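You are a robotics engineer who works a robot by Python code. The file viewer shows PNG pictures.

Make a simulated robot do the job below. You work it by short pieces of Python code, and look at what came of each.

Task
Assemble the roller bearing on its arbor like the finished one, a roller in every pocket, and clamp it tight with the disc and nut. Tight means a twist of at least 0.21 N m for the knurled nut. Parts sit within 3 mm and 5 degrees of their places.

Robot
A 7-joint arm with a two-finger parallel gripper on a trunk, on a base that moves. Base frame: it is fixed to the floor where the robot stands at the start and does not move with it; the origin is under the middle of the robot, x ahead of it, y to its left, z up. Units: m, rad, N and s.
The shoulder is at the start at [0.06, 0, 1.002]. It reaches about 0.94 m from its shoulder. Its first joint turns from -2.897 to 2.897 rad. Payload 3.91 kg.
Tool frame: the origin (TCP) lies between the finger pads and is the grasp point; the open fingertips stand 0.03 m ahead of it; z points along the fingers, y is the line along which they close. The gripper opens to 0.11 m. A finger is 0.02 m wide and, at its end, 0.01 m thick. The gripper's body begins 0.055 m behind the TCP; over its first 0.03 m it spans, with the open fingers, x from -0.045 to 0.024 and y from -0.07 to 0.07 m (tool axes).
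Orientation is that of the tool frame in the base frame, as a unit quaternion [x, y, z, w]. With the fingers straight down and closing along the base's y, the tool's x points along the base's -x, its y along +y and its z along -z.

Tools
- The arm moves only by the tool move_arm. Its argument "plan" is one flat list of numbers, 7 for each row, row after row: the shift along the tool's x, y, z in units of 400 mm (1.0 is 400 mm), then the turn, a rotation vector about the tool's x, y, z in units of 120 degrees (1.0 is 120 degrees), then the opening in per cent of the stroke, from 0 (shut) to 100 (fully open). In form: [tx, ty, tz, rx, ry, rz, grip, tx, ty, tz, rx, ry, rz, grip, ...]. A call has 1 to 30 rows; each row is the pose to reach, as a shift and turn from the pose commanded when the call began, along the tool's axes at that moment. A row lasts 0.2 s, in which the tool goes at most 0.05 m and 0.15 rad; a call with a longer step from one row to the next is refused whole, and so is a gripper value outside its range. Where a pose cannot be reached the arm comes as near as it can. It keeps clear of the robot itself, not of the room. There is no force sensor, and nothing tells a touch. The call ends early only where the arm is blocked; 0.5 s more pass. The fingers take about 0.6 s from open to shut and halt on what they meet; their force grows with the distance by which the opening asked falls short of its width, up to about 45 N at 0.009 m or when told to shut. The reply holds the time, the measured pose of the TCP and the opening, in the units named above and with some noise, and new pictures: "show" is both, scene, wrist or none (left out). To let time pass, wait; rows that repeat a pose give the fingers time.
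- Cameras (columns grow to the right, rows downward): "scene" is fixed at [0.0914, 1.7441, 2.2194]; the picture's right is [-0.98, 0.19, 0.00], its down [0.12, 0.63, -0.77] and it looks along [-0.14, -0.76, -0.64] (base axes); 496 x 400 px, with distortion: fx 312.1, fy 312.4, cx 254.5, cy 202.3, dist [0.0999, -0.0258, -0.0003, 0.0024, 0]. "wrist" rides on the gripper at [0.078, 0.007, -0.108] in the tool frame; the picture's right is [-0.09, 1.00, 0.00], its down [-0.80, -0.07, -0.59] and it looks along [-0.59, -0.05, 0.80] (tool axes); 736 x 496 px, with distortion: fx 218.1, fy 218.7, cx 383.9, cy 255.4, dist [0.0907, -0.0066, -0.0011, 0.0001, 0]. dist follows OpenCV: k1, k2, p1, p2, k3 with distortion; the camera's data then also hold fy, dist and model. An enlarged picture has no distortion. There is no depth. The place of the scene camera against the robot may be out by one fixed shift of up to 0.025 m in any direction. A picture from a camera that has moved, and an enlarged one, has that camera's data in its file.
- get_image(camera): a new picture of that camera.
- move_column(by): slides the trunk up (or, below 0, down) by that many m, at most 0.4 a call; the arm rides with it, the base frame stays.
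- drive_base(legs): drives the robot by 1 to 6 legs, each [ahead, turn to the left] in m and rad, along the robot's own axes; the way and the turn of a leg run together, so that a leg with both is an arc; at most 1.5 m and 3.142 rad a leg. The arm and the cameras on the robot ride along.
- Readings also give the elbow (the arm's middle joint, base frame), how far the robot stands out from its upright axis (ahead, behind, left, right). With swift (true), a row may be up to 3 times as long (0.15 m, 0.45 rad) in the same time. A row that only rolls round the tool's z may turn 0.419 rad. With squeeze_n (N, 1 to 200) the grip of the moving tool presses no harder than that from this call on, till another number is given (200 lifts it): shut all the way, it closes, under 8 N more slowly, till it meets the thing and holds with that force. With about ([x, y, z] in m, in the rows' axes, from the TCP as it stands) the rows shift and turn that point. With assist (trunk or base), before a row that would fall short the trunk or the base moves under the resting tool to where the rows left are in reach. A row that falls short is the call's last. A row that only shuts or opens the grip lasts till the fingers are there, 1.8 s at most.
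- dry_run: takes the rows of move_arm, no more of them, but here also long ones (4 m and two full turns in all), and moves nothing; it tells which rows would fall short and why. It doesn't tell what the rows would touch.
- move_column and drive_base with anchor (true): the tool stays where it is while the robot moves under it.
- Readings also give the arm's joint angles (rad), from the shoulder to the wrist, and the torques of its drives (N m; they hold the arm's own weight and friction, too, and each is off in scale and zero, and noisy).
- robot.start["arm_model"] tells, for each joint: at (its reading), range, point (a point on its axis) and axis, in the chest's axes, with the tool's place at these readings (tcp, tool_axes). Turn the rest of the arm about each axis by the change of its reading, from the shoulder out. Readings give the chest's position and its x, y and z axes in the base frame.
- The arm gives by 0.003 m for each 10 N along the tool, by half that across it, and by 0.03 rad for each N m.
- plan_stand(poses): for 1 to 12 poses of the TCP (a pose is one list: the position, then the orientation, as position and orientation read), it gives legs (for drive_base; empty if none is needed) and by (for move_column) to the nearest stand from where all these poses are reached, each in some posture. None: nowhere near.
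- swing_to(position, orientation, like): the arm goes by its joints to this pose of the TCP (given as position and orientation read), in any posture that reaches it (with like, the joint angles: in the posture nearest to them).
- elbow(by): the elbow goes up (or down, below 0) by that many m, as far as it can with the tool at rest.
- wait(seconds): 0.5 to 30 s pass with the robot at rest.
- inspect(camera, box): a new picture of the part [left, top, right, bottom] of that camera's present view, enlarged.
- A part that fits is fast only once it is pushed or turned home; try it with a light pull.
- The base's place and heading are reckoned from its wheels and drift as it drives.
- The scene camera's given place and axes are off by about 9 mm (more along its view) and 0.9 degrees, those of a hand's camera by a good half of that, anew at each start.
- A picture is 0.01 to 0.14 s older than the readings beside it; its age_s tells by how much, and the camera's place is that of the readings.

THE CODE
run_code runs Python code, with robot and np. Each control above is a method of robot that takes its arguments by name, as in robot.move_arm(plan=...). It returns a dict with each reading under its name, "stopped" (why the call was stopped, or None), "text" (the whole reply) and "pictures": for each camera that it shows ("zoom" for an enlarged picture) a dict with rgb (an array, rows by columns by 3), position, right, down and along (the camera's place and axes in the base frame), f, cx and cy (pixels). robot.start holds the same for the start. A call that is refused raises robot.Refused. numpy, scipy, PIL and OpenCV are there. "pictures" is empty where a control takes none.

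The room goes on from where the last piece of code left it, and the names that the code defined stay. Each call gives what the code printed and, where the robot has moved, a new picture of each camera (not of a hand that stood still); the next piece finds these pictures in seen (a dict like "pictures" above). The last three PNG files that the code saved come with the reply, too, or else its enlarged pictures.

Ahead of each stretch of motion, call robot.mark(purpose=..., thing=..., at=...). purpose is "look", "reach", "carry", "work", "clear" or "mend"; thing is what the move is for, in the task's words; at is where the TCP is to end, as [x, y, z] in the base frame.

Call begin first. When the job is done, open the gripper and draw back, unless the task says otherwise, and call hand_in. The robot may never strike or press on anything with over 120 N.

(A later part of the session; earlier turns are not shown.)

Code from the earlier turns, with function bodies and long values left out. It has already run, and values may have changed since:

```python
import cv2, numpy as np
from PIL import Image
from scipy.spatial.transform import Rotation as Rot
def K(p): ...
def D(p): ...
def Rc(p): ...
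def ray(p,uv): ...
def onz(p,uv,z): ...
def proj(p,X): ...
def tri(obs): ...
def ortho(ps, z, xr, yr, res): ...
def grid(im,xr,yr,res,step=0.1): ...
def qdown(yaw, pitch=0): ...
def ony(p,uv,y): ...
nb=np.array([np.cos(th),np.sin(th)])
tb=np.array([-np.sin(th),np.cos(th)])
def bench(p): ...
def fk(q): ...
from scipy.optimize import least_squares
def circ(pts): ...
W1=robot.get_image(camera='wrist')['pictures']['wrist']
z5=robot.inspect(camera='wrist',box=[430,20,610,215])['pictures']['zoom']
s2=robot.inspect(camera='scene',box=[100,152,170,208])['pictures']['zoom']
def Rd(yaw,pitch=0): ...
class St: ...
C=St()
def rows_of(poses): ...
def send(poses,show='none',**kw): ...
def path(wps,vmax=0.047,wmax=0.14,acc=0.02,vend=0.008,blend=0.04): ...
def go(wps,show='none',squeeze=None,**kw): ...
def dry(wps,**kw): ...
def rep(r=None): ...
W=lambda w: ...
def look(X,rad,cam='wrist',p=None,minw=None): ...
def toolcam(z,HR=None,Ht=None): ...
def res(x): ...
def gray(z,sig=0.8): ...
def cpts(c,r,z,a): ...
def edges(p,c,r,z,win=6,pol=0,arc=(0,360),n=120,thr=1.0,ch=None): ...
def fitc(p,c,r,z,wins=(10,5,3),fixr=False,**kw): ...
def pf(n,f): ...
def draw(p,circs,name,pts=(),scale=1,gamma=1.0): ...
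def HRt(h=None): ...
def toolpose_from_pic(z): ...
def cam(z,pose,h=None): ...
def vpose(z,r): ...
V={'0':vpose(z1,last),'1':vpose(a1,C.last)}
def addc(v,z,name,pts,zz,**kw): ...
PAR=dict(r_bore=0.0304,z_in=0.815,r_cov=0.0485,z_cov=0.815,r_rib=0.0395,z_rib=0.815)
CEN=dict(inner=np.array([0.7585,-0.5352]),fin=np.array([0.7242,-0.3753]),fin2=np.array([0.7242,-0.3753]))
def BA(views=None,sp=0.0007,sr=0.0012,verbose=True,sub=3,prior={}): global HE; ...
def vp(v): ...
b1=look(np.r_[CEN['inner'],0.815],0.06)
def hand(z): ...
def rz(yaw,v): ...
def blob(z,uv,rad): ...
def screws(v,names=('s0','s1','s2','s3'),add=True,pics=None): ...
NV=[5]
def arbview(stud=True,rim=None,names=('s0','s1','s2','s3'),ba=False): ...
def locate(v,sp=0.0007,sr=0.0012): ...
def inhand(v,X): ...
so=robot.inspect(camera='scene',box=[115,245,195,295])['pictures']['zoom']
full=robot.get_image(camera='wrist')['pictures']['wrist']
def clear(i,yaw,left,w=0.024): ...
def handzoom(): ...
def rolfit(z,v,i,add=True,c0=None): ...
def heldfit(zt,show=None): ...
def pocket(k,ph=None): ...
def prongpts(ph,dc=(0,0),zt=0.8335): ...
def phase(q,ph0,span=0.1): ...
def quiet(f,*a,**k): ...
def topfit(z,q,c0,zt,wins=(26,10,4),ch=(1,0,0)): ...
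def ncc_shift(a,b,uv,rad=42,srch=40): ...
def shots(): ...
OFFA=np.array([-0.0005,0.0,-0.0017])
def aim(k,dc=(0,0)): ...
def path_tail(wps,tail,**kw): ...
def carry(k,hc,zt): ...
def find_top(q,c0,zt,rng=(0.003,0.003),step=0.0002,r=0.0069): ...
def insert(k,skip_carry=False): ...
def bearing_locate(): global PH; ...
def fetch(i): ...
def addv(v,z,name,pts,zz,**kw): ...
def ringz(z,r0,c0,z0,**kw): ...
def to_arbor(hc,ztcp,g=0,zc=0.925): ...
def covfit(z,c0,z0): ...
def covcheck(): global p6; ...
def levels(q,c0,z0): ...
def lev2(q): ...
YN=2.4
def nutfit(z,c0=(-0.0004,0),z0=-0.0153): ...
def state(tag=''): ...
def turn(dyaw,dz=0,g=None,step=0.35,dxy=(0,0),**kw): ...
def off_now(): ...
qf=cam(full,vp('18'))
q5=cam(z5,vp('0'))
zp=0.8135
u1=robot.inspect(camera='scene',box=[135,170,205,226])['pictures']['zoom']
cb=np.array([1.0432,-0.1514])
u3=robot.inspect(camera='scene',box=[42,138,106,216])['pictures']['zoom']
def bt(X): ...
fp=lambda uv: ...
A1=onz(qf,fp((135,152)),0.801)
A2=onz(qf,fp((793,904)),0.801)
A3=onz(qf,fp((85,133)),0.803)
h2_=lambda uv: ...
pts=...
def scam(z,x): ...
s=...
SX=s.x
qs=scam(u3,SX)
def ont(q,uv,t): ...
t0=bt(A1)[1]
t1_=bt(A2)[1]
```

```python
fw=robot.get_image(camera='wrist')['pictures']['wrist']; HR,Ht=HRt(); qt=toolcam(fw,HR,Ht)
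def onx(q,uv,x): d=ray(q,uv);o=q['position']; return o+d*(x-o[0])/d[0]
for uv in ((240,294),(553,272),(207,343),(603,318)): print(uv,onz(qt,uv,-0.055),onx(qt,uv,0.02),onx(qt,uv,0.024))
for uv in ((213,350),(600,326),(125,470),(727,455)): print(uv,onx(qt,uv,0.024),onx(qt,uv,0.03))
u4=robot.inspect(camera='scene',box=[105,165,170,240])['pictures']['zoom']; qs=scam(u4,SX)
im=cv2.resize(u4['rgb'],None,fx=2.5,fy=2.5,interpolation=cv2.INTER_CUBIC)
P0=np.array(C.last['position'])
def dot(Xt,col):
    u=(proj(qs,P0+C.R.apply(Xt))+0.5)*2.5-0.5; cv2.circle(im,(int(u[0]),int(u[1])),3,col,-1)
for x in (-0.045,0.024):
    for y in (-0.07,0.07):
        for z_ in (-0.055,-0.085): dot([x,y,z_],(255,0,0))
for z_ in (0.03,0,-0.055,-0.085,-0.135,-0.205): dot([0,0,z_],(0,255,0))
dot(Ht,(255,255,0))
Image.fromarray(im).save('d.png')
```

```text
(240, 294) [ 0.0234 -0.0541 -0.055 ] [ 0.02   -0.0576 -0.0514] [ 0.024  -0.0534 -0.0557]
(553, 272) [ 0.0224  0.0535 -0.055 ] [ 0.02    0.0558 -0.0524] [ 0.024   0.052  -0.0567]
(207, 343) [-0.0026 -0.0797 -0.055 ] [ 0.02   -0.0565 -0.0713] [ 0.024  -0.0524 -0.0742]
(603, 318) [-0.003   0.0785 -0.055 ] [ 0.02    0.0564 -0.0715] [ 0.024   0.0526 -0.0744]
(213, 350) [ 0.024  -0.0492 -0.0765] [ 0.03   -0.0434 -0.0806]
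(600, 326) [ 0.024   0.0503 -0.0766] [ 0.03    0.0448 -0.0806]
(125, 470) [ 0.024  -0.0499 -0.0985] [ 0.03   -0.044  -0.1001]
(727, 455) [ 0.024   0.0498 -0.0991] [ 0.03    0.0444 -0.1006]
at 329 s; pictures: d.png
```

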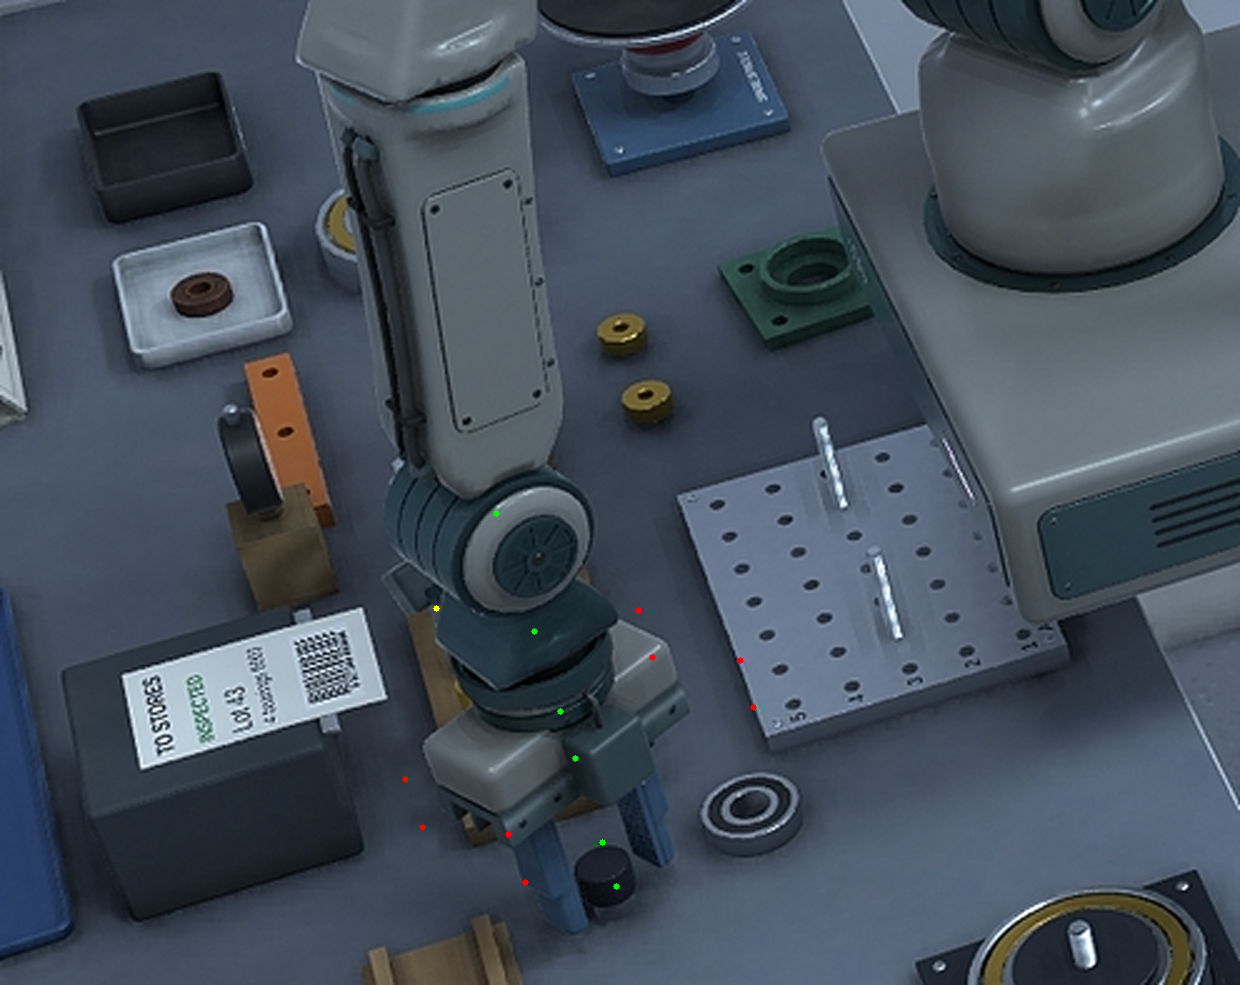

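```python
C.pit=0.0
def path2(wps,vmax=0.047,wmax=0.14,acc=0.014,vend=0.008,blend=0.04):
    X=[np.r_[C.p,C.yaw,C.pit,C.g]]+[np.r_[w[0],w[1],w[2],w[3]] for w in wps]; dense=[X[0]]
    for i in range(1,len(X)):
        if i<len(X)-1:
            la=np.linalg.norm(X[i][:3]-X[i-1][:3]);lb=np.linalg.norm(X[i+1][:3]-X[i][:3]); b=blend if np.isscalar(blend) else blend[i-1]
            fa=min(b/max(la,1e-9),0.5 if i>1 else 0.9);fb=min(b/max(lb,1e-9),0.5 if i<len(X)-2 else 0.9)
            A=X[i]+(X[i-1]-X[i])*fa;B=X[i]+(X[i+1]-X[i])*fb; s=dense[-1]
            dense+=[s+(A-s)*t for t in np.linspace(0,1,60)[1:]]+[(1-t)**2*A+2*t*(1-t)*X[i]+t*t*B for t in np.linspace(0,1,40)[1:]]
        else: s=dense[-1]; dense+=[s+(X[i]-s)*t for t in np.linspace(0,1,60)[1:]]
    dense=np.array(dense);d=np.diff(dense,axis=0)
    ds=np.maximum(np.maximum(np.linalg.norm(d[:,:3],axis=1),np.linalg.norm(d[:,3:5],axis=1)*vmax/wmax),1e-9); s=np.r_[0,np.cumsum(ds)];L=s[-1];n=1
    while True:
        k=np.arange(n);v=np.minimum(np.minimum(0.012+0.018*k,vend+acc*(n-1-k)),vmax)
        if v.sum()>=L-1e-9: break
        n+=1
    ss=np.cumsum(v)*L/v.sum(); Y=np.array([np.interp(ss,s,dense[:,j]) for j in range(6)]).T; Y[-1]=X[-1]
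    return [(y[:3],Rd(y[3],y[4]),y[5]) for y in Y]
YP,PP=-0.76,0.22; RP_=Rd(YP,PP); zt_=RP_.apply([0,0,1]); print(zt_)
grasp=np.r_[cb,0.8105]-0.0245*zt_
hov=grasp-0.045*zt_+np.r_[0.008*tb,0]
g=W(0.048)
ps=path2([(np.r_[C.p[:2],0.975],YN-0.3,0,g),([0.80,0.02,0.985],0.7,0.05,g),([0.985,-0.10,0.965],YP+0.05,PP,g),(hov,YP,PP,g)],blend=[0.05,0.1,0.04],wmax=0.147)
def bodypts():
    P=[[x,y,z] for x in(-0.024,0.024) for y in(-0.056,0.056) for z in(-0.055,-0.08,-0.105)]+[[-0.046,y,z] for y in(-0.022,0.022) for z in(-0.055,-0.11)]
    P+=[[x,y,z] for x in(0.06,0.105) for y in(-0.02,0.035) for z in(-0.09,-0.135)]+[[0.056*np.cos(a),0.056*np.sin(a),z] for a in np.linspace(0,6.28,12) for z in(-0.14,-0.205,-0.24)]
    return np.array(P)
def margins(ps):
    m=[]
    for p,R,_ in ps:
        X=p+R.apply(bodypts()); m.append([(X[:,:2]@tb).min()+0.502,0.743-((X[:,:2]@nb).max()-0.298)])
    return np.round(np.min(m,0),3)
print(len(ps),'margins to board, wall',margins(ps),margins([(grasp,RP_,0)]))
t=robot.dry_run(plan=rows_of(ps[:30]))['text']; print(t,robot.dry_run(plan=rows_of(ps[::3]+[ps[-1],(grasp,RP_,g)]))['text']); assert 'every row' in t
robot.mark(purpose='reach',thing='knurled nut',at=[float(x) for x in grasp])
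while ps: r=send(ps[:30]); ps=ps[30:]
C.yaw,C.pit=YP,PP; rep()
b1=look(np.r_[cb,0.81],0.03); vb=str(NV[0]);NV[0]+=1; V[vb]=vpose(b1,C.last)
```

```text
[ 0.1582 -0.1503 -0.9759]
27 margins to board, wall [0.044 0.036] [0.027 0.031]
would fall short: row 25, 26, 27 (row 25: joint 7 at its end (1 is at the shoulder); short by 0.013 m and 2.182 rad; another posture of the arm reaches the last pose; with assist the robot looks for a place from which the rows are in reach) would fall short: row 9, 10, 11 (row 9: joint 7 at its end (1 is at the shoulder); short by 0.035 m and 2.077 rad; another posture of the arm reaches the last pose; with assist the robot looks for a place from which the rows are in reach)
Traceback (most recent call last):
  File "code101", line 35, in <module>
    t=robot.dry_run(plan=rows_of(ps[:30]))['text']; print(t,robot.dry_run(plan=rows_of(ps[::3]+[ps[-1],(grasp,RP_,g)]))['text']); assert 'every row' in t
                                                                                                                                         ^^^^^^^^^^^^^^^^
AssertionError
at 329 s; pictures: scene, wrist
```

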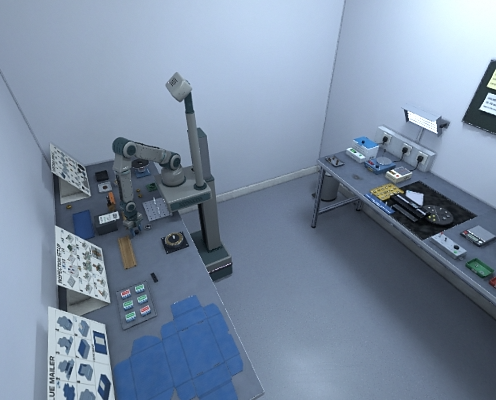

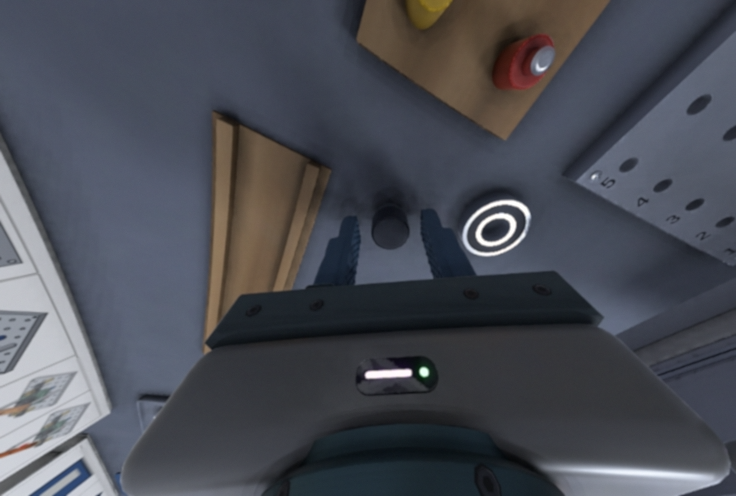

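```python
def rows_of(poses):
    out=[];prev=np.zeros(3)
    for p,R,g in poses:
        v=(C.R.inv()*R).as_rotvec(); n=np.linalg.norm(v)
        if n>1e-6: v=min([v*(1+k*2*np.pi/n) for k in (-1,0,1)],key=lambda u:np.linalg.norm(u-prev))
        prev=v; out+=list(C.R.inv().apply(np.array(p)-C.p)/0.4)+list(v/np.radians(120))+[float(np.clip(g,0,100))]
    return [float(x) for x in out]
t=robot.dry_run(plan=rows_of(ps+[(grasp,RP_,g)]))['text']; print(t); assert 'every row' in t
print(np.linalg.norm(np.diff(np.array(rows_of(ps)).reshape(-1,7)[:,3:6],axis=0),axis=1).max()*np.radians(120))
robot.mark(purpose='reach',thing='knurled nut',at=[float(x) for x in grasp])
r=send(ps)
C.yaw,C.pit=YP,PP; rep()
b1=look(np.r_[cb,0.81],0.03); vb=str(NV[0]);NV[0]+=1; V[vb]=vpose(b1,C.last)
```

```text
every row is in reach
0.14405134839988085
t 334.9 cmd [ 1.0299 -0.1333  0.8783] err mm [-1.7 -0.7  2.4] rot err [-0.003  0.001  0.001] w 0.048 
 q [0.007, 1.395, -0.864, 0.887, 0.852, 0.972, 0.396] tq [-0.92, -33.0, -5.58, -3.63, -0.18, -0.26, 0.0] chest z 1.151
at 335 s; pictures: scene, wrist, 898_zoom.png
```

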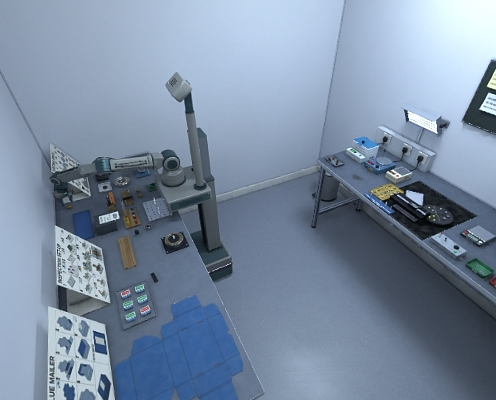

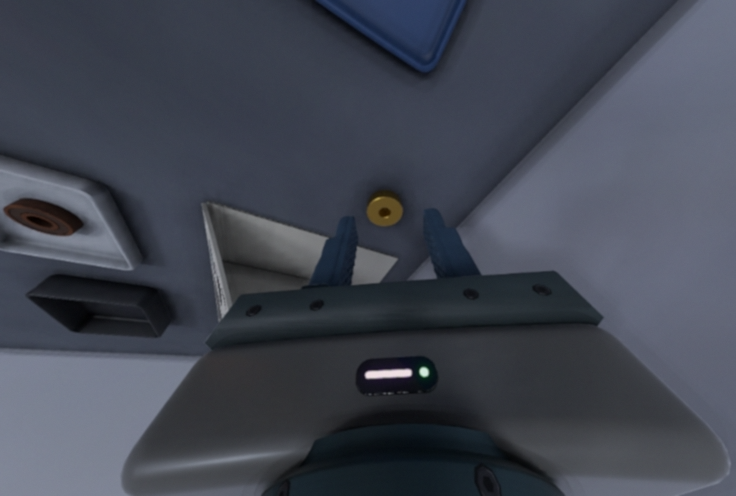

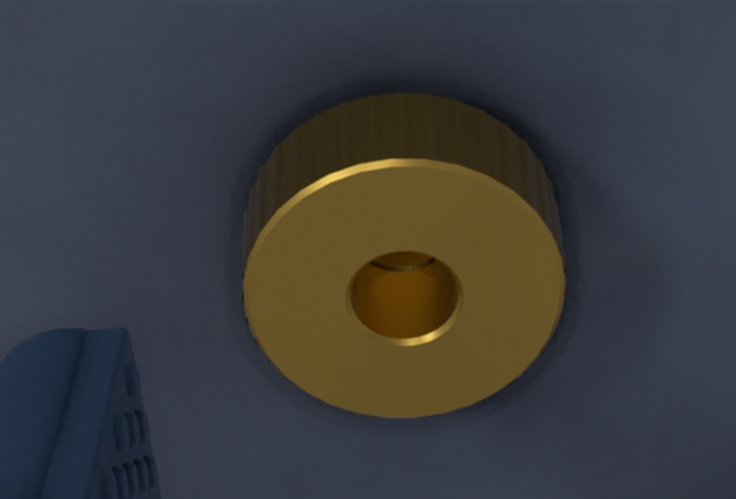

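```python
q=cam(b1,vp(vb))
for zz in (0.812,0.814,0.816):
    c,r_=circ(onz(q,[(245,290),(405,159),(565,285),(405,418)],zz)); f=fitc(q,c,r_,zz,pol=-1,wins=(5,3),ch=(1,0,-1)); pf('top outline',f)
    c2,r2=circ(onz(q,[(351,298),(405,252),(459,295),(405,339)],zz)); print('  hole',c2,r2,' view18',circ(onz(qf,(np.array([(268,390),(370,312),(540,375),(613,485),(500,549),(350,490)])+0.5)/10-0.5+[180,215],zz)))
    print('  knurl bottom z',least_squares(lambda z:np.linalg.norm(onz(q,(405,94),z[0])[:2]-f['c'])-f['r'],[0.80]).x,'bore bottom z',least_squares(lambda z:np.linalg.norm(onz(q,(403,271),z[0])[:2]-c2)-r2,[0.80]).x)
print(vp(vb)[0]-C.p)
```

```text
top outline c [ 1.0446 -0.1545] r 0.01620 z 0.8120 mad 0.029 n 120
  hole [ 1.0447 -0.1545] 0.005465315255300741  view18 (array([ 1.045 , -0.1528]), np.float64(0.01619263933172206))
  knurl bottom z [0.8011] bore bottom z [0.8006]
top outline c [ 1.0435 -0.1533] r 0.01600 z 0.8140 mad 0.029 n 120
  hole [ 1.0437 -0.1534] 0.005397473802545303  view18 (array([ 1.0432, -0.1514]), np.float64(0.016035602150158777))
  knurl bottom z [0.8032] bore bottom z [0.8027]
top outline c [ 1.0424 -0.1522] r 0.01579 z 0.8160 mad 0.028 n 120
  hole [ 1.0426 -0.1523] 0.005329632349769231  view18 (array([ 1.0415, -0.15  ]), np.float64(0.015878564968555834))
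  knurl bottom z [0.8054] bore bottom z [0.8049]
[-0.0007 -0.0009  0.002 ]
at 335 s; pictures: none, as the robot has not moved
```

```python
cb=np.array([1.0435,-0.1533]); grasp=np.r_[cb,0.8110]-0.0245*zt_; off=np.array([0.0007,0.0007,-0.0018]); g=W(0.046)
ps=path2([(grasp+off-0.018*zt_,YP,PP,g),(grasp+off,YP,PP,g)],blend=0.012,vend=0.002,acc=0.004,vmax=0.015)
t=robot.dry_run(plan=rows_of(ps))['text']; print(len(ps),t,margins(ps)); assert 'every row' in t
r=send(ps); rep()
def handzoom2(): return robot.inspect(camera='wrist',box=[325,180,455,267])['pictures']['zoom']
b2=handzoom2(); vb2=str(NV[0]);NV[0]+=1; V[vb2]=vpose(b2,C.last); print(V[vb2][0]-grasp)
def nut_tool(z,X0,n_tool):
    """top-outline centre of the nut in tool axes; n_tool is its axis (up)"""
    Rr=Rot.align_vectors([[0,0,1],[0,1,0]],[n_tool,[0,1,0]])[0]; q=cam(z,(np.zeros(3),Rr)); X=Rr.apply(X0); c,z0=X[:2],X[2]
    for it in range(3):
        f=fitc(q,c,0.016,z0,pol=-1,wins=(14,6,3) if it==0 else (4,3),ch=(1,0,-1)); k=0.016/f['r']; o=q['position']
        P=o+(np.r_[f['c'],z0]-o)*k; c,z0=P[:2],P[2]
    X=Rr.inv().apply(P); print('nut top in tool mm',np.round(X*1e3,2),'mad %.3f n %d'%(f['mad'],f['n'])); return X
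p,R=vp(vb2); NT=R.inv().apply([0,0,1]); X0=R.inv().apply(np.r_[cb,0.814]-p); print(X0,NT)
XN=nut_tool(b2,X0,NT)
assert abs(XN[1])<0.004 and np.linalg.norm(XN-X0)<0.003
pp=C.p+C.R.apply([0,XN[1]*0.7,0]) if abs(XN[1])>0.001 else C.p
r=send([(pp,C.R,W(0.04)),(pp,C.R,0)],squeeze_n=30); rep()
b3=handzoom2(); XN=nut_tool(b3,XN*[1,0,1],NT)
```

```text
6 every row is in reach [0.026 0.031]
t 336.4 cmd [ 1.0403 -0.1489  0.8331] err mm [-2.9  0.4  1.1] rot err [-0.002  0.003  0.001] w 0.046 
 q [0.087, 1.506, -0.848, 0.728, 0.845, 0.969, 0.442] tq [-0.49, -32.93, -4.84, -4.17, -0.33, -0.08, 0.04] chest z 1.151
[-0.0005  0.0002 -0.0002]
[-0.0012  0.0003  0.0215] [-0.2187 -0.0042 -0.9758]
nut top in tool mm [-0.72  0.54 21.21] mad 0.059 n 105
t 337.7 cmd [ 1.0403 -0.1489  0.8331] err mm [-2.5  0.8  0.9] rot err [-0.002  0.003  0.001] w 0.0309 
 q [0.087, 1.508, -0.848, 0.724, 0.845, 0.97, 0.445] tq [-0.69, -33.12, -4.71, -4.08, -0.24, -0.25, 0.03] chest z 1.151
nut top in tool mm [-0.86 -0.11 21.02] mad 0.048 n 108
at 338 s; pictures: scene, wrist, 902_zoom.png, 904_zoom.png
```

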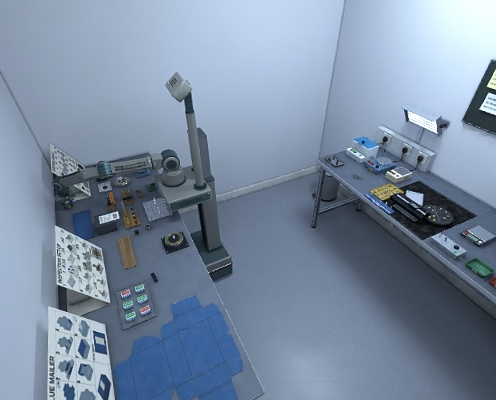

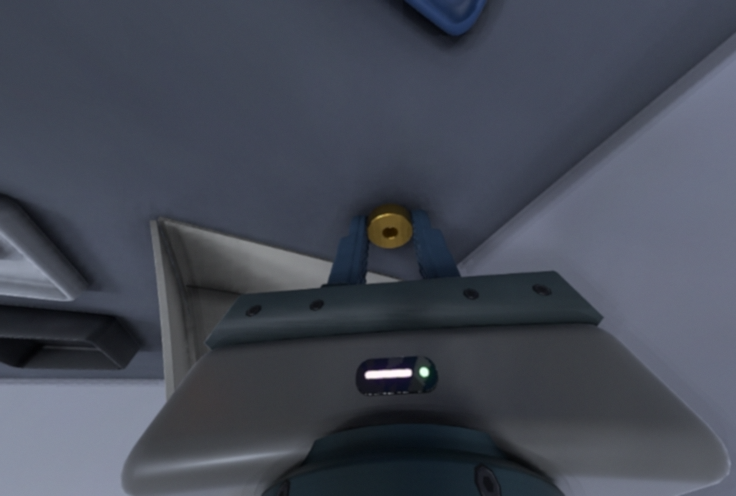

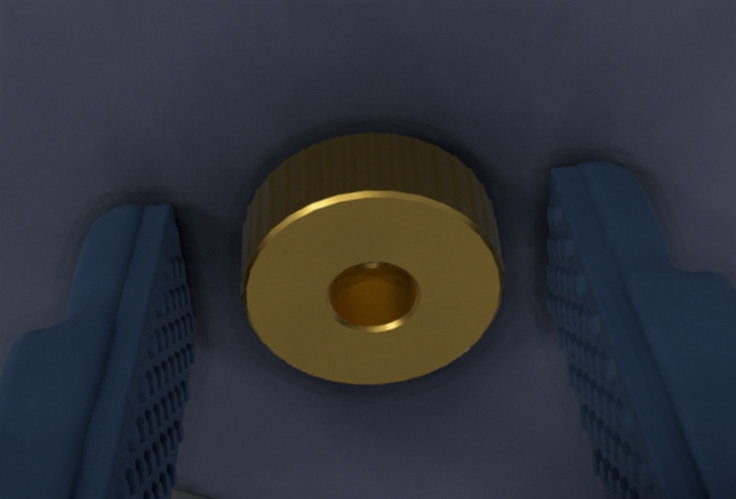

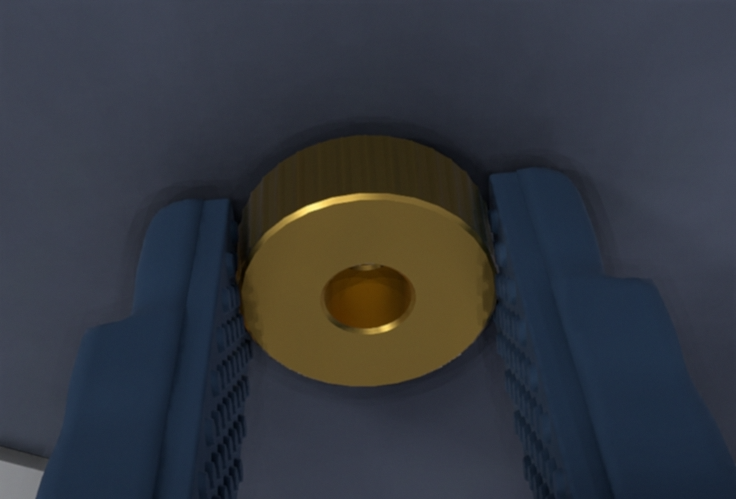

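```python
print(XN,NT,zt_,tb,nb,CEN['arb'],OFFA)
BN=XN-0.0155*NT
def nutpose(zb,yaw,pit=0.22,dxy=(0,0)):
    R=Rd(yaw,pit); return np.r_[CEN['arb']+np.array(dxy),zb]-R.apply(BN)+OFFA
YA=3.3
tgt=nutpose(0.8629+0.014,YA); print(tgt)
wps=[(C.p-zt_*0.05+np.r_[tb,0]*0.004,-0.76,0.22,0),(np.array([0.985,-0.10,0.965]),-0.76,0.22,0),(np.array([0.80,0.02,0.985]),0.1,0.22,0),(np.r_[tgt[:2]+[0.03,-0.02],0.985],YA-0.3,0.22,0),(tgt+[0,0,0.02],YA,0.22,0),(tgt,YA,0.22,0)]
ps=path2(wps,blend=[0.02,0.04,0.06,0.04,0.01]); print(len(ps),margins(ps[:14]))
for p,R,g in ps[::2]: print(np.round(p,3),np.round(R.apply(NT),3))
d=robot.dry_run(plan=rows_of(ps[::2][:29]+[ps[-1]])); print(d['text'])
```

```text
[-0.0009 -0.0001  0.021 ] [-0.2187 -0.0042 -0.9758] [ 0.1582 -0.1503 -0.9759] [-0.2823  0.9593] [0.9593 0.2823] [0.3311 0.3313] [-0.0005  0.     -0.0017]
[0.336  0.3321 0.911 ]
36 [0.029 0.032]
[ 1.038 -0.146  0.844] [-0.003 -0.003  1.   ]
[ 1.015 -0.124  0.911] [-0.003 -0.003  1.   ]
[ 0.961 -0.084  0.967] [-0.002 -0.004  1.   ]
[ 0.902 -0.046  0.974] [-0.001 -0.004  1.   ]
[ 0.844 -0.008  0.98 ] [ 0.    -0.004  1.   ]
[0.792 0.025 0.984] [ 0.001 -0.004  1.   ]
[0.749 0.054 0.985] [ 0.002 -0.004  1.   ]
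[0.708 0.082 0.985] [ 0.003 -0.003  1.   ]
[0.668 0.109 0.985] [ 0.004 -0.002  1.   ]
[0.627 0.136 0.985] [ 0.004 -0.001  1.   ]
[0.586 0.164 0.985] [0.004 0.    1.   ]
[0.546 0.191 0.985] [0.004 0.001 1.   ]
[0.505 0.218 0.985] [0.003 0.002 1.   ]
[0.464 0.246 0.985] [0.003 0.003 1.   ]
[0.424 0.273 0.985] [0.002 0.004 1.   ]
[0.384 0.3   0.983] [0.001 0.004 1.   ]
[0.35  0.323 0.957] [-0.001  0.004  1.   ]
[0.336 0.332 0.919] [-0.001  0.004  1.   ]
every row is in reach
at 338 s; pictures: scene, wrist
```

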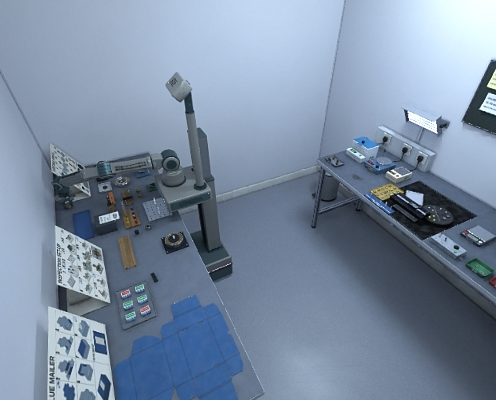

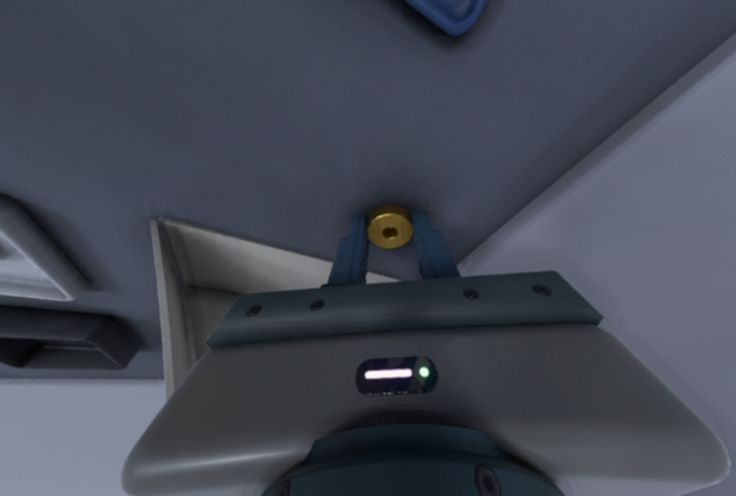

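```python
ps=path2(wps,blend=[0.02,0.04,0.06,0.04,0.01],wmax=0.19); print(len(ps),margins(ps[:14]))
d=robot.dry_run(plan=rows_of(ps[:30])); print(d['text'])
if len(ps)<=30 and 'every row is in reach' in d['text']:
    robot.mark(purpose='carry',thing='knurled nut',at=[float(x) for x in tgt])
    r=send(ps,swift=True); C.yaw=YA; C.pit=0.22; rep(); print(r["joints allow a turn about the tool's z of"])
    z=handzoom2(); XN2=nut_tool(z,XN,NT)
```

```text
28 [0.029 0.032]
every row is in reach
t 343.8 cmd [0.336  0.3321 0.911 ] err mm [-0.6  0.7 -0. ] rot err [-0.003  0.001 -0.001] w 0.0309 
 q [-0.911, 0.689, 0.232, 2.105, 0.141, 0.44, -2.037] tq [-0.93, -21.88, 2.93, -3.42, -0.11, 0.06, 0.03] chest z 1.1517
[5.934, -2.094]
nut top in tool mm [-0.85 -0.07 20.93] mad 0.058 n 102
at 344 s; pictures: scene, wrist, 910_zoom.png
```

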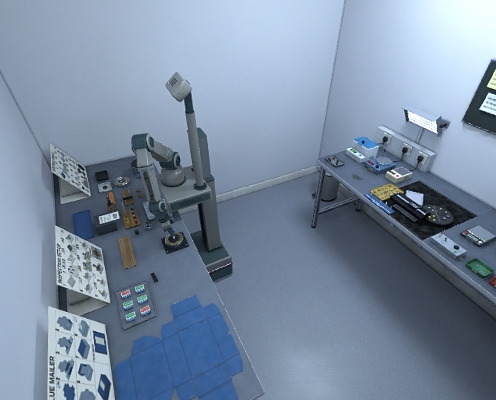

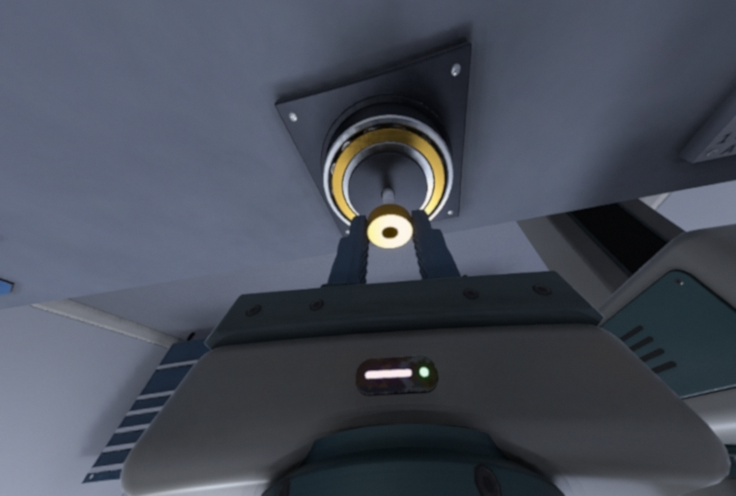

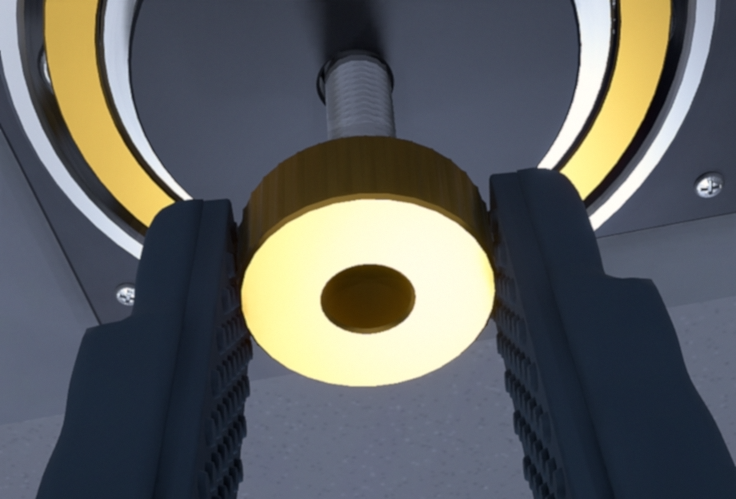

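```python
print(PAR)
XN=XN2; BN=XN-0.0155*NT
def nutstate(tag='',X=None):
    v,z=quiet(arbview,stud=False); p,R=vp(v); r=C.last
    B=p+R.apply(BN); 
    print(tag,'nut bottom - stud top mm',np.round((B-np.r_[CEN['arb'],0.8629])*1e3,2),'axis',np.round(R.apply(NT),3),'true-cmd',np.round((p-C.p)*1e3,1),'tq',r['joint torques'],'w',r['width'],'rot',np.round((Rot.from_quat(r['orientation'])*C.R.inv()).as_rotvec(),3),'J5,J7',r['joint angles'][4],r['joint angles'][6])
    return v,z,B
v,z=arbview(stud=False)
for i in range(2): v,z,B=nutstate()
```

```text
{'r_bore': np.float64(0.029971851585878142), 'z_in': np.float64(0.8211542389766469), 'r_cov': np.float64(0.04744268882689824), 'z_cov': np.float64(0.8261877089436759), 'r_rib': np.float64(0.03861558017294298), 'z_rib': np.float64(0.826300114599268), 'r_boss': np.float64(0.027969525031018072), 'z_boss': np.float64(0.8361335339605642), 'r_stud': np.float64(0.004004081141201875), 'z_stud': np.float64(0.8628651688170784), 'r_rim': np.float64(0.05608346745150552), 'z_rim': np.float64(0.8108494183527792), 'r_scr': np.float64(0.0025585256402372142), 'z_scr': np.float64(0.8090778736325359), 'r_oi': np.float64(0.05072881872094726), 'r_oo': np.float64(0.05430685310796886), 'z_o': np.float64(0.8264820503739442), 'r_ci': np.float64(0.0386639275892027), 'z_ci': np.float64(0.804801725726158), 'r_rol': np.float64(0.006889248558269568), 'z_rol': np.float64(0.8212910118195533), 'z_ribr': np.float64(0.8119794255118374), 'z_covr': np.float64(0.8129000338305237), 'r_disc': np.float64(0.03398541511748722), 'z_disc': np.float64(0.8132549862543982), 'r_ribr': np.float64(0.03903500465470522), 'r_ribi': np.float64(0.029896416866488036), 'r_nut': np.float64(0.01216603017326884), 'z_nut': np.float64(0.8286302431475107)}
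s0 d mm [-2.76 -1.24] r 2.56 mad 0.056 n 23
s1 d mm [-3.11 -1.44] r 2.51 mad 0.039 n 16
s2 d mm [-3.11 -1.23] r 2.51 mad 0.040 n 23
s3 d mm [-2.91 -0.97] r 2.48 mad 0.035 n 23
view 83 adj [ 0.1 -0.1  0.2  2.7  1.1 -0.5] tool [0.3387 0.3335 0.911 ] true-cmd mm [ 2.7  1.4 -0.1] rms 0.122
 nut bottom - stud top mm [ 2.24  1.26 12.34] axis [-0.001  0.006  1.   ] true-cmd [ 2.7  1.4 -0. ] tq [-0.93, -21.88, 2.93, -3.42, -0.11, 0.06, 0.03] w 0.0309 rot [-0.003  0.001 -0.001] J5,J7 0.141 -2.037
 nut bottom - stud top mm [ 2.24  1.26 12.34] axis [-0.001  0.007  1.   ] true-cmd [ 2.7  1.4 -0. ] tq [-0.93, -21.88, 2.93, -3.42, -0.11, 0.06, 0.03] w 0.0309 rot [-0.003  0.001 -0.001] J5,J7 0.141 -2.037
at 344 s; pictures: 930_zoom.png, 931_zoom.png, 932_zoom.png
```

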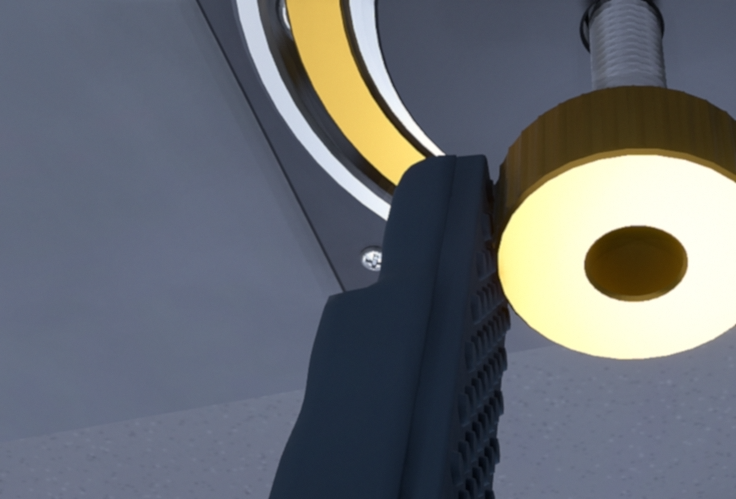

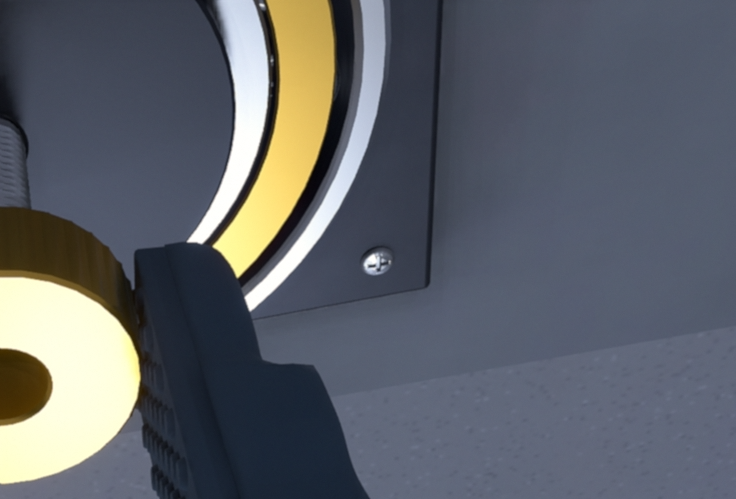

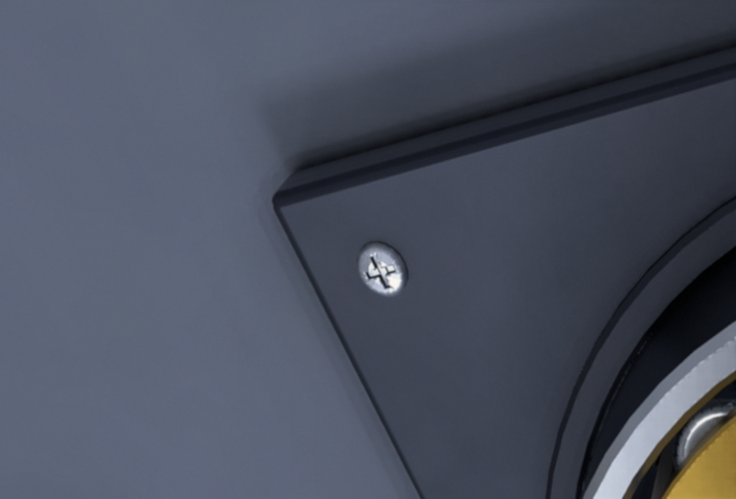

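```python
def slide(d,fr=(0.45,0.8,1.0),**kw):
    p0=C.p.copy(); d=np.array(d,float)
    return send([(p0+d*f,C.R,C.g) for f in fr],**kw)
d=np.array([-0.0020,-0.0011,-0.0098])
robot.mark(purpose='carry',thing='knurled nut',at=[float(x) for x in C.p+d])
p0=C.p.copy()
send([(p0+d*[0.7,0.7,0.4],C.R,0),(p0+d*[1,1,0.8],C.R,0),(p0+d,C.R,0)]); rep()
v,z,B=nutstate(); v,z,B=nutstate()
z=handzoom2(); X=nut_tool(z,XN,NT)
```

```text
t 345.1 cmd [0.334  0.331  0.9012] err mm [-0.6 -1.5  1.6] rot err [-0.003  0.001 -0.001] w 0.0309 
 q [-0.913, 0.703, 0.234, 2.115, 0.14, 0.415, -2.033] tq [-0.93, -22.02, 3.27, -2.89, 0.0, 0.19, 0.01] chest z 1.1517
 nut bottom - stud top mm [-0.49 -1.71  4.07] axis [-0.001  0.007  1.   ] true-cmd [ 2.  -0.5  1.5] tq [-0.93, -22.02, 3.27, -2.89, 0.0, 0.19, 0.01] w 0.0309 rot [-0.003  0.001 -0.001] J5,J7 0.14 -2.033
 nut bottom - stud top mm [-0.48 -1.72  4.07] axis [-0.001  0.007  1.   ] true-cmd [ 2.  -0.5  1.5] tq [-0.93, -22.02, 3.27, -2.89, 0.0, 0.19, 0.01] w 0.0309 rot [-0.003  0.001 -0.001] J5,J7 0.14 -2.033
nut top in tool mm [-0.75 -0.07 20.7 ] mad 0.065 n 102
at 345 s; pictures: scene, wrist, 946_zoom.png, 947_zoom.png, 948_zoom.png
```

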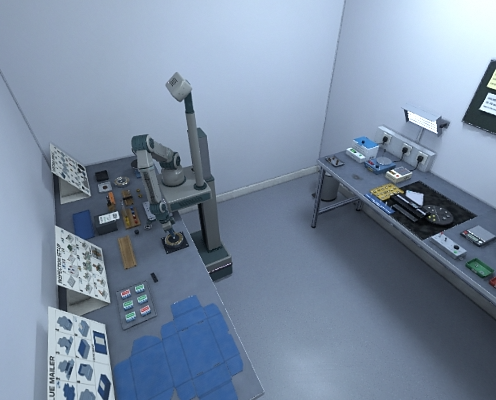

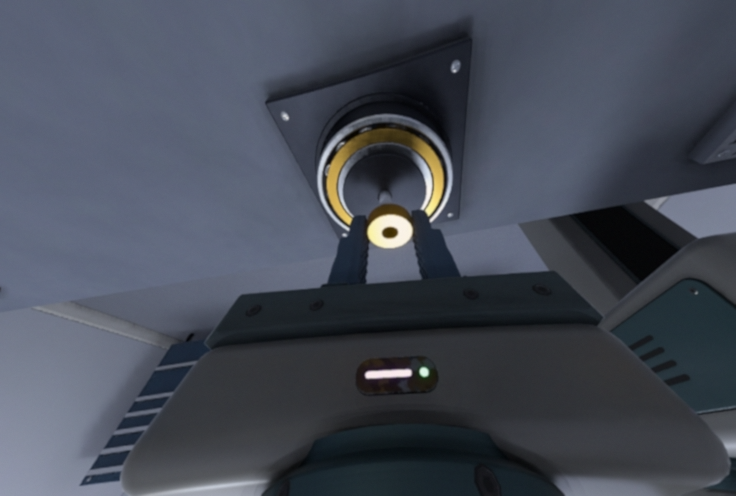

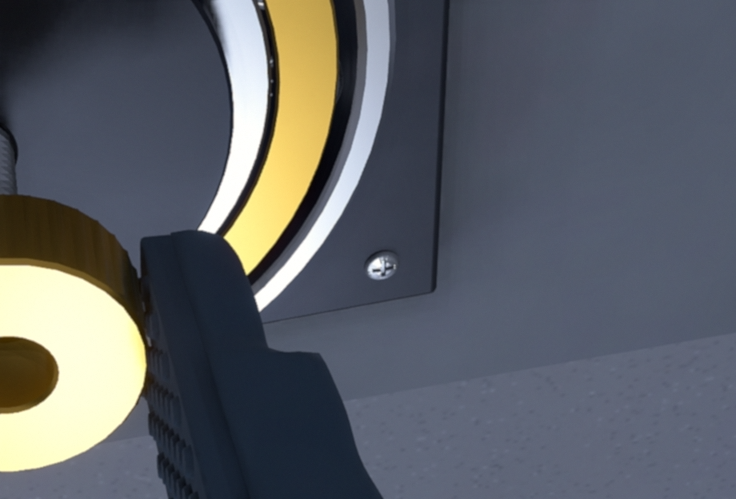

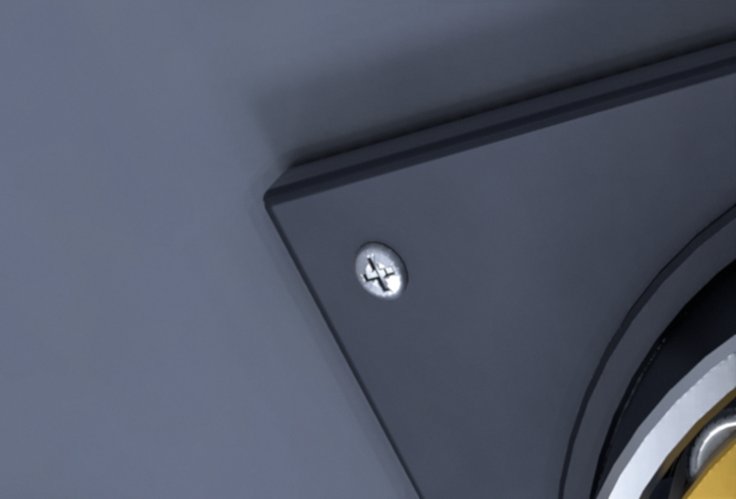

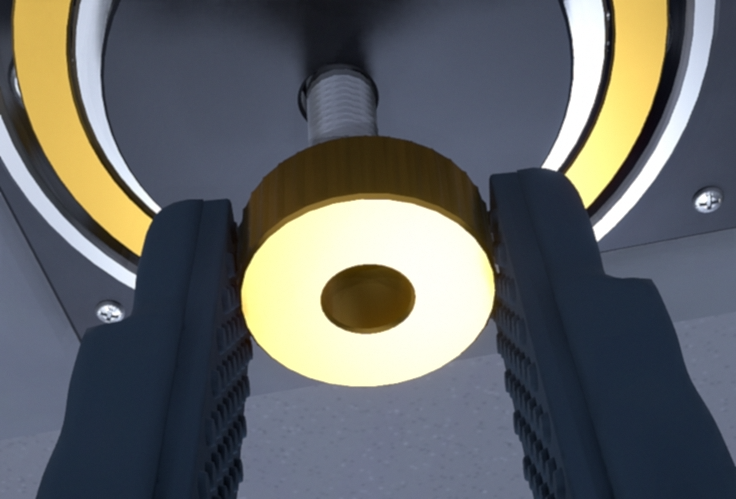

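```python
d=np.array([0.0003,0.0014,-0.0034])
robot.mark(purpose='carry',thing='knurled nut',at=[float(x) for x in C.p+d])
p0=C.p.copy()
send([(p0+d*[1,1,0.5],C.R,0),(p0+d,C.R,0)]); rep()
v,z,B=nutstate(); v,z,B=nutstate()
z=handzoom2(); X=nut_tool(z,XN,NT)
```

```text
t 345.8 cmd [0.3343 0.3324 0.8978] err mm [ 0.4 -0.9  1.7] rot err [-0.003  0.001 -0.001] w 0.0309 
 q [-0.911, 0.716, 0.234, 2.108, 0.138, 0.41, -2.035] tq [-1.02, -22.17, 3.3, -3.38, -0.04, 0.22, 0.02] chest z 1.1517
 nut bottom - stud top mm [ 0.6  -0.23  0.44] axis [0.    0.007 1.   ] true-cmd [ 2.8 -0.4  1.2] tq [-1.02, -22.17, 3.3, -3.38, -0.04, 0.22, 0.02] w 0.0309 rot [-0.003  0.001 -0.001] J5,J7 0.138 -2.035
 nut bottom - stud top mm [ 0.61 -0.23  0.46] axis [0.    0.007 1.   ] true-cmd [ 2.8 -0.4  1.3] tq [-1.02, -22.17, 3.3, -3.38, -0.04, 0.22, 0.02] w 0.0309 rot [-0.003  0.001 -0.001] J5,J7 0.138 -2.035
nut top in tool mm [-0.89 -0.07 21.  ] mad 0.061 n 102
at 346 s; pictures: scene, wrist, 963_zoom.png, 964_zoom.png, 965_zoom.png
```

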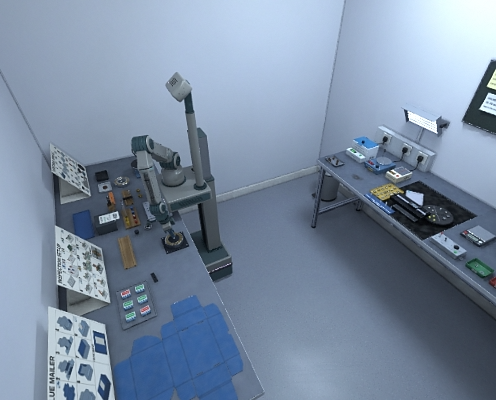

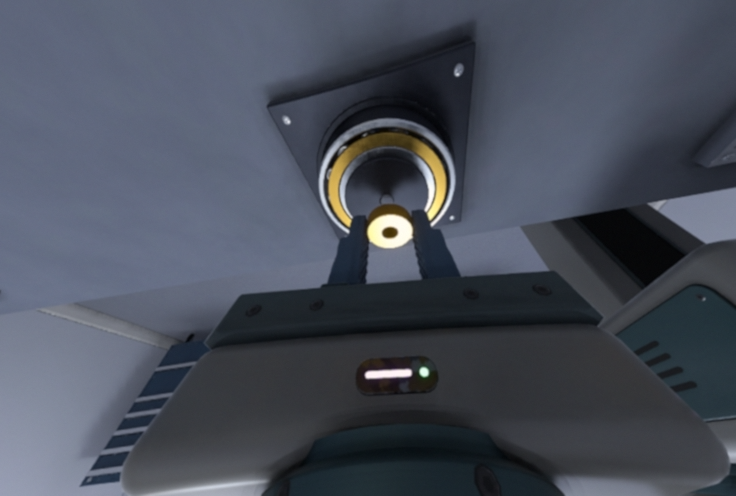

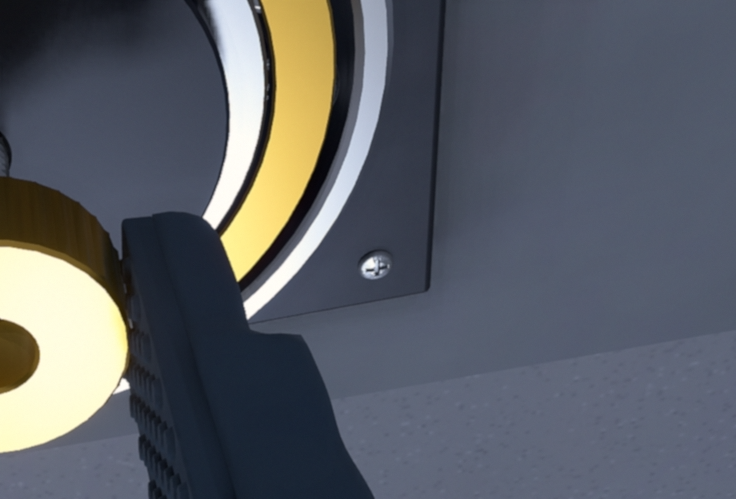

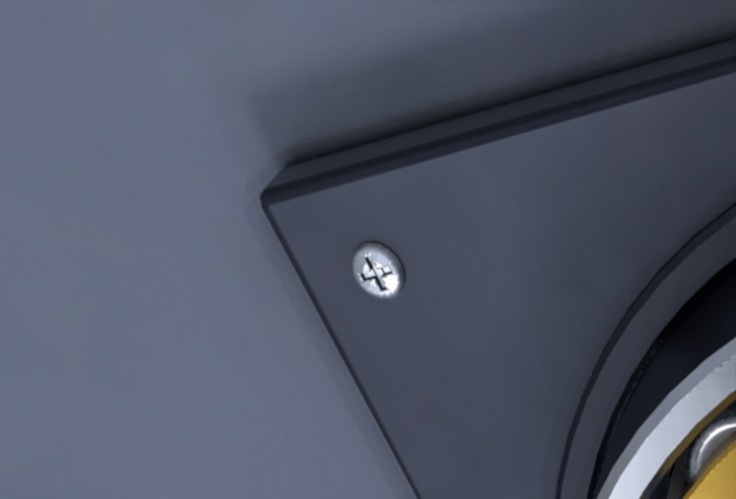

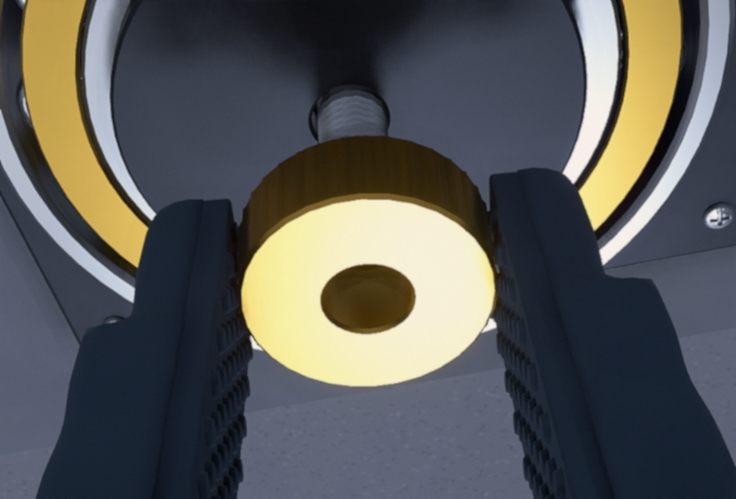

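```python
d=np.array([-0.0004,0.0001,-0.004])
robot.mark(purpose='carry',thing='knurled nut',at=[float(x) for x in C.p+d])
p0=C.p.copy()
send([(p0+d*[1,1,0.5],C.R,0),(p0+d,C.R,0)]); rep()
v,z,B=nutstate(); v,z,B=nutstate()
z=handzoom2(); X=nut_tool(z,XN,NT)
from PIL import Image
Image.fromarray(z['rgb']).save('hz.png')
```

```text
t 346.6 cmd [0.3339 0.3325 0.8938] err mm [ 1.3 -0.8  0.7] rot err [-0.003  0.001 -0.001] w 0.0309 
 q [-0.913, 0.728, 0.232, 2.105, 0.136, 0.403, -2.035] tq [-0.95, -21.57, 3.18, -3.3, -0.06, 0.1, 0.05] chest z 1.1517
 nut bottom - stud top mm [ 0.23  0.3  -3.86] axis [-0.001  0.007  1.   ] true-cmd [2.8 0.  1. ] tq [-0.95, -21.57, 3.18, -3.3, -0.06, 0.1, 0.05] w 0.0309 rot [-0.003  0.001 -0.001] J5,J7 0.136 -2.035
 nut bottom - stud top mm [ 0.23  0.29 -3.87] axis [-0.001  0.007  1.   ] true-cmd [2.8 0.  0.9] tq [-0.95, -21.57, 3.18, -3.3, -0.06, 0.1, 0.05] w 0.0309 rot [-0.003  0.001 -0.001] J5,J7 0.136 -2.035
nut top in tool mm [-0.86 -0.04 20.92] mad 0.087 n 106
at 347 s; pictures: scene, wrist, hz.png
```

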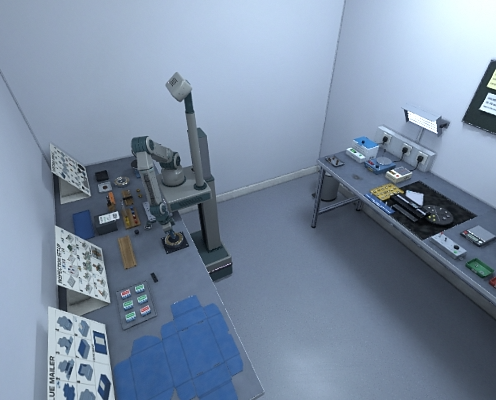

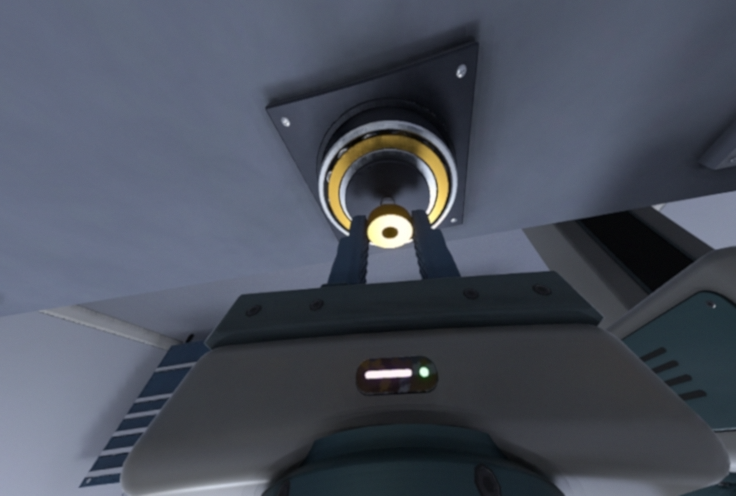

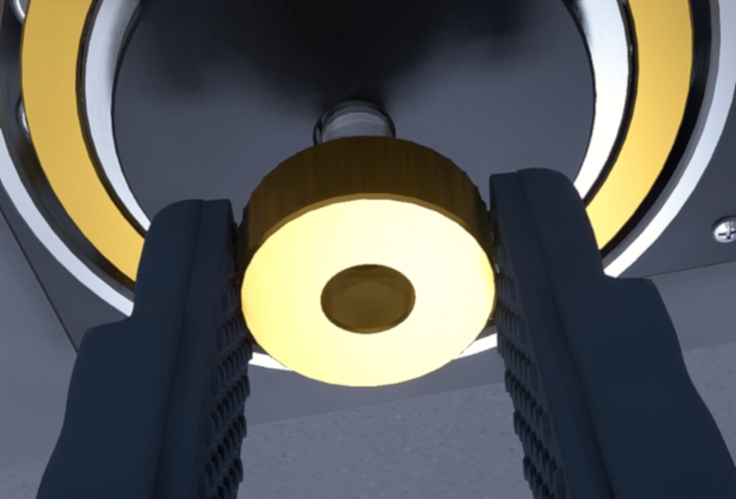

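```python
d=np.array([-0.0002,-0.0002,-0.0045])
robot.mark(purpose='carry',thing='knurled nut',at=[float(x) for x in C.p+d])
p0=C.p.copy()
send([(p0+d*[1,1,0.5],C.R,0),(p0+d,C.R,0)]); rep()
v,z,B=nutstate(); v,z,B=nutstate()
z=handzoom2(); X=nut_tool(z,XN,NT)
Image.fromarray(z['rgb']).save('hz.png')
```

```text
t 347.2 cmd [0.3337 0.3323 0.8893] err mm [ 0.7 -1.   2. ] rot err [-0.001  0.001 -0.001] w 0.0309 
 q [-0.916, 0.737, 0.232, 2.105, 0.134, 0.391, -2.032] tq [-0.37, -21.37, 3.83, -2.57, 0.08, 0.3, -0.03] chest z 1.1517
 nut bottom - stud top mm [-0.91 -0.12 -7.26] axis [-0.003  0.005  1.   ] true-cmd [ 1.8 -0.3  2.1] tq [-0.37, -21.37, 3.83, -2.57, 0.08, 0.3, -0.03] w 0.0309 rot [-0.001  0.001 -0.001] J5,J7 0.134 -2.032
 nut bottom - stud top mm [-0.91 -0.12 -7.27] axis [-0.003  0.005  1.   ] true-cmd [ 1.8 -0.3  2. ] tq [-0.37, -21.37, 3.83, -2.57, 0.08, 0.3, -0.03] w 0.0309 rot [-0.001  0.001 -0.001] J5,J7 0.134 -2.032
nut top in tool mm [-0.84 -0.07 20.94] mad 0.064 n 97
at 347 s; pictures: scene, wrist, hz.png
```

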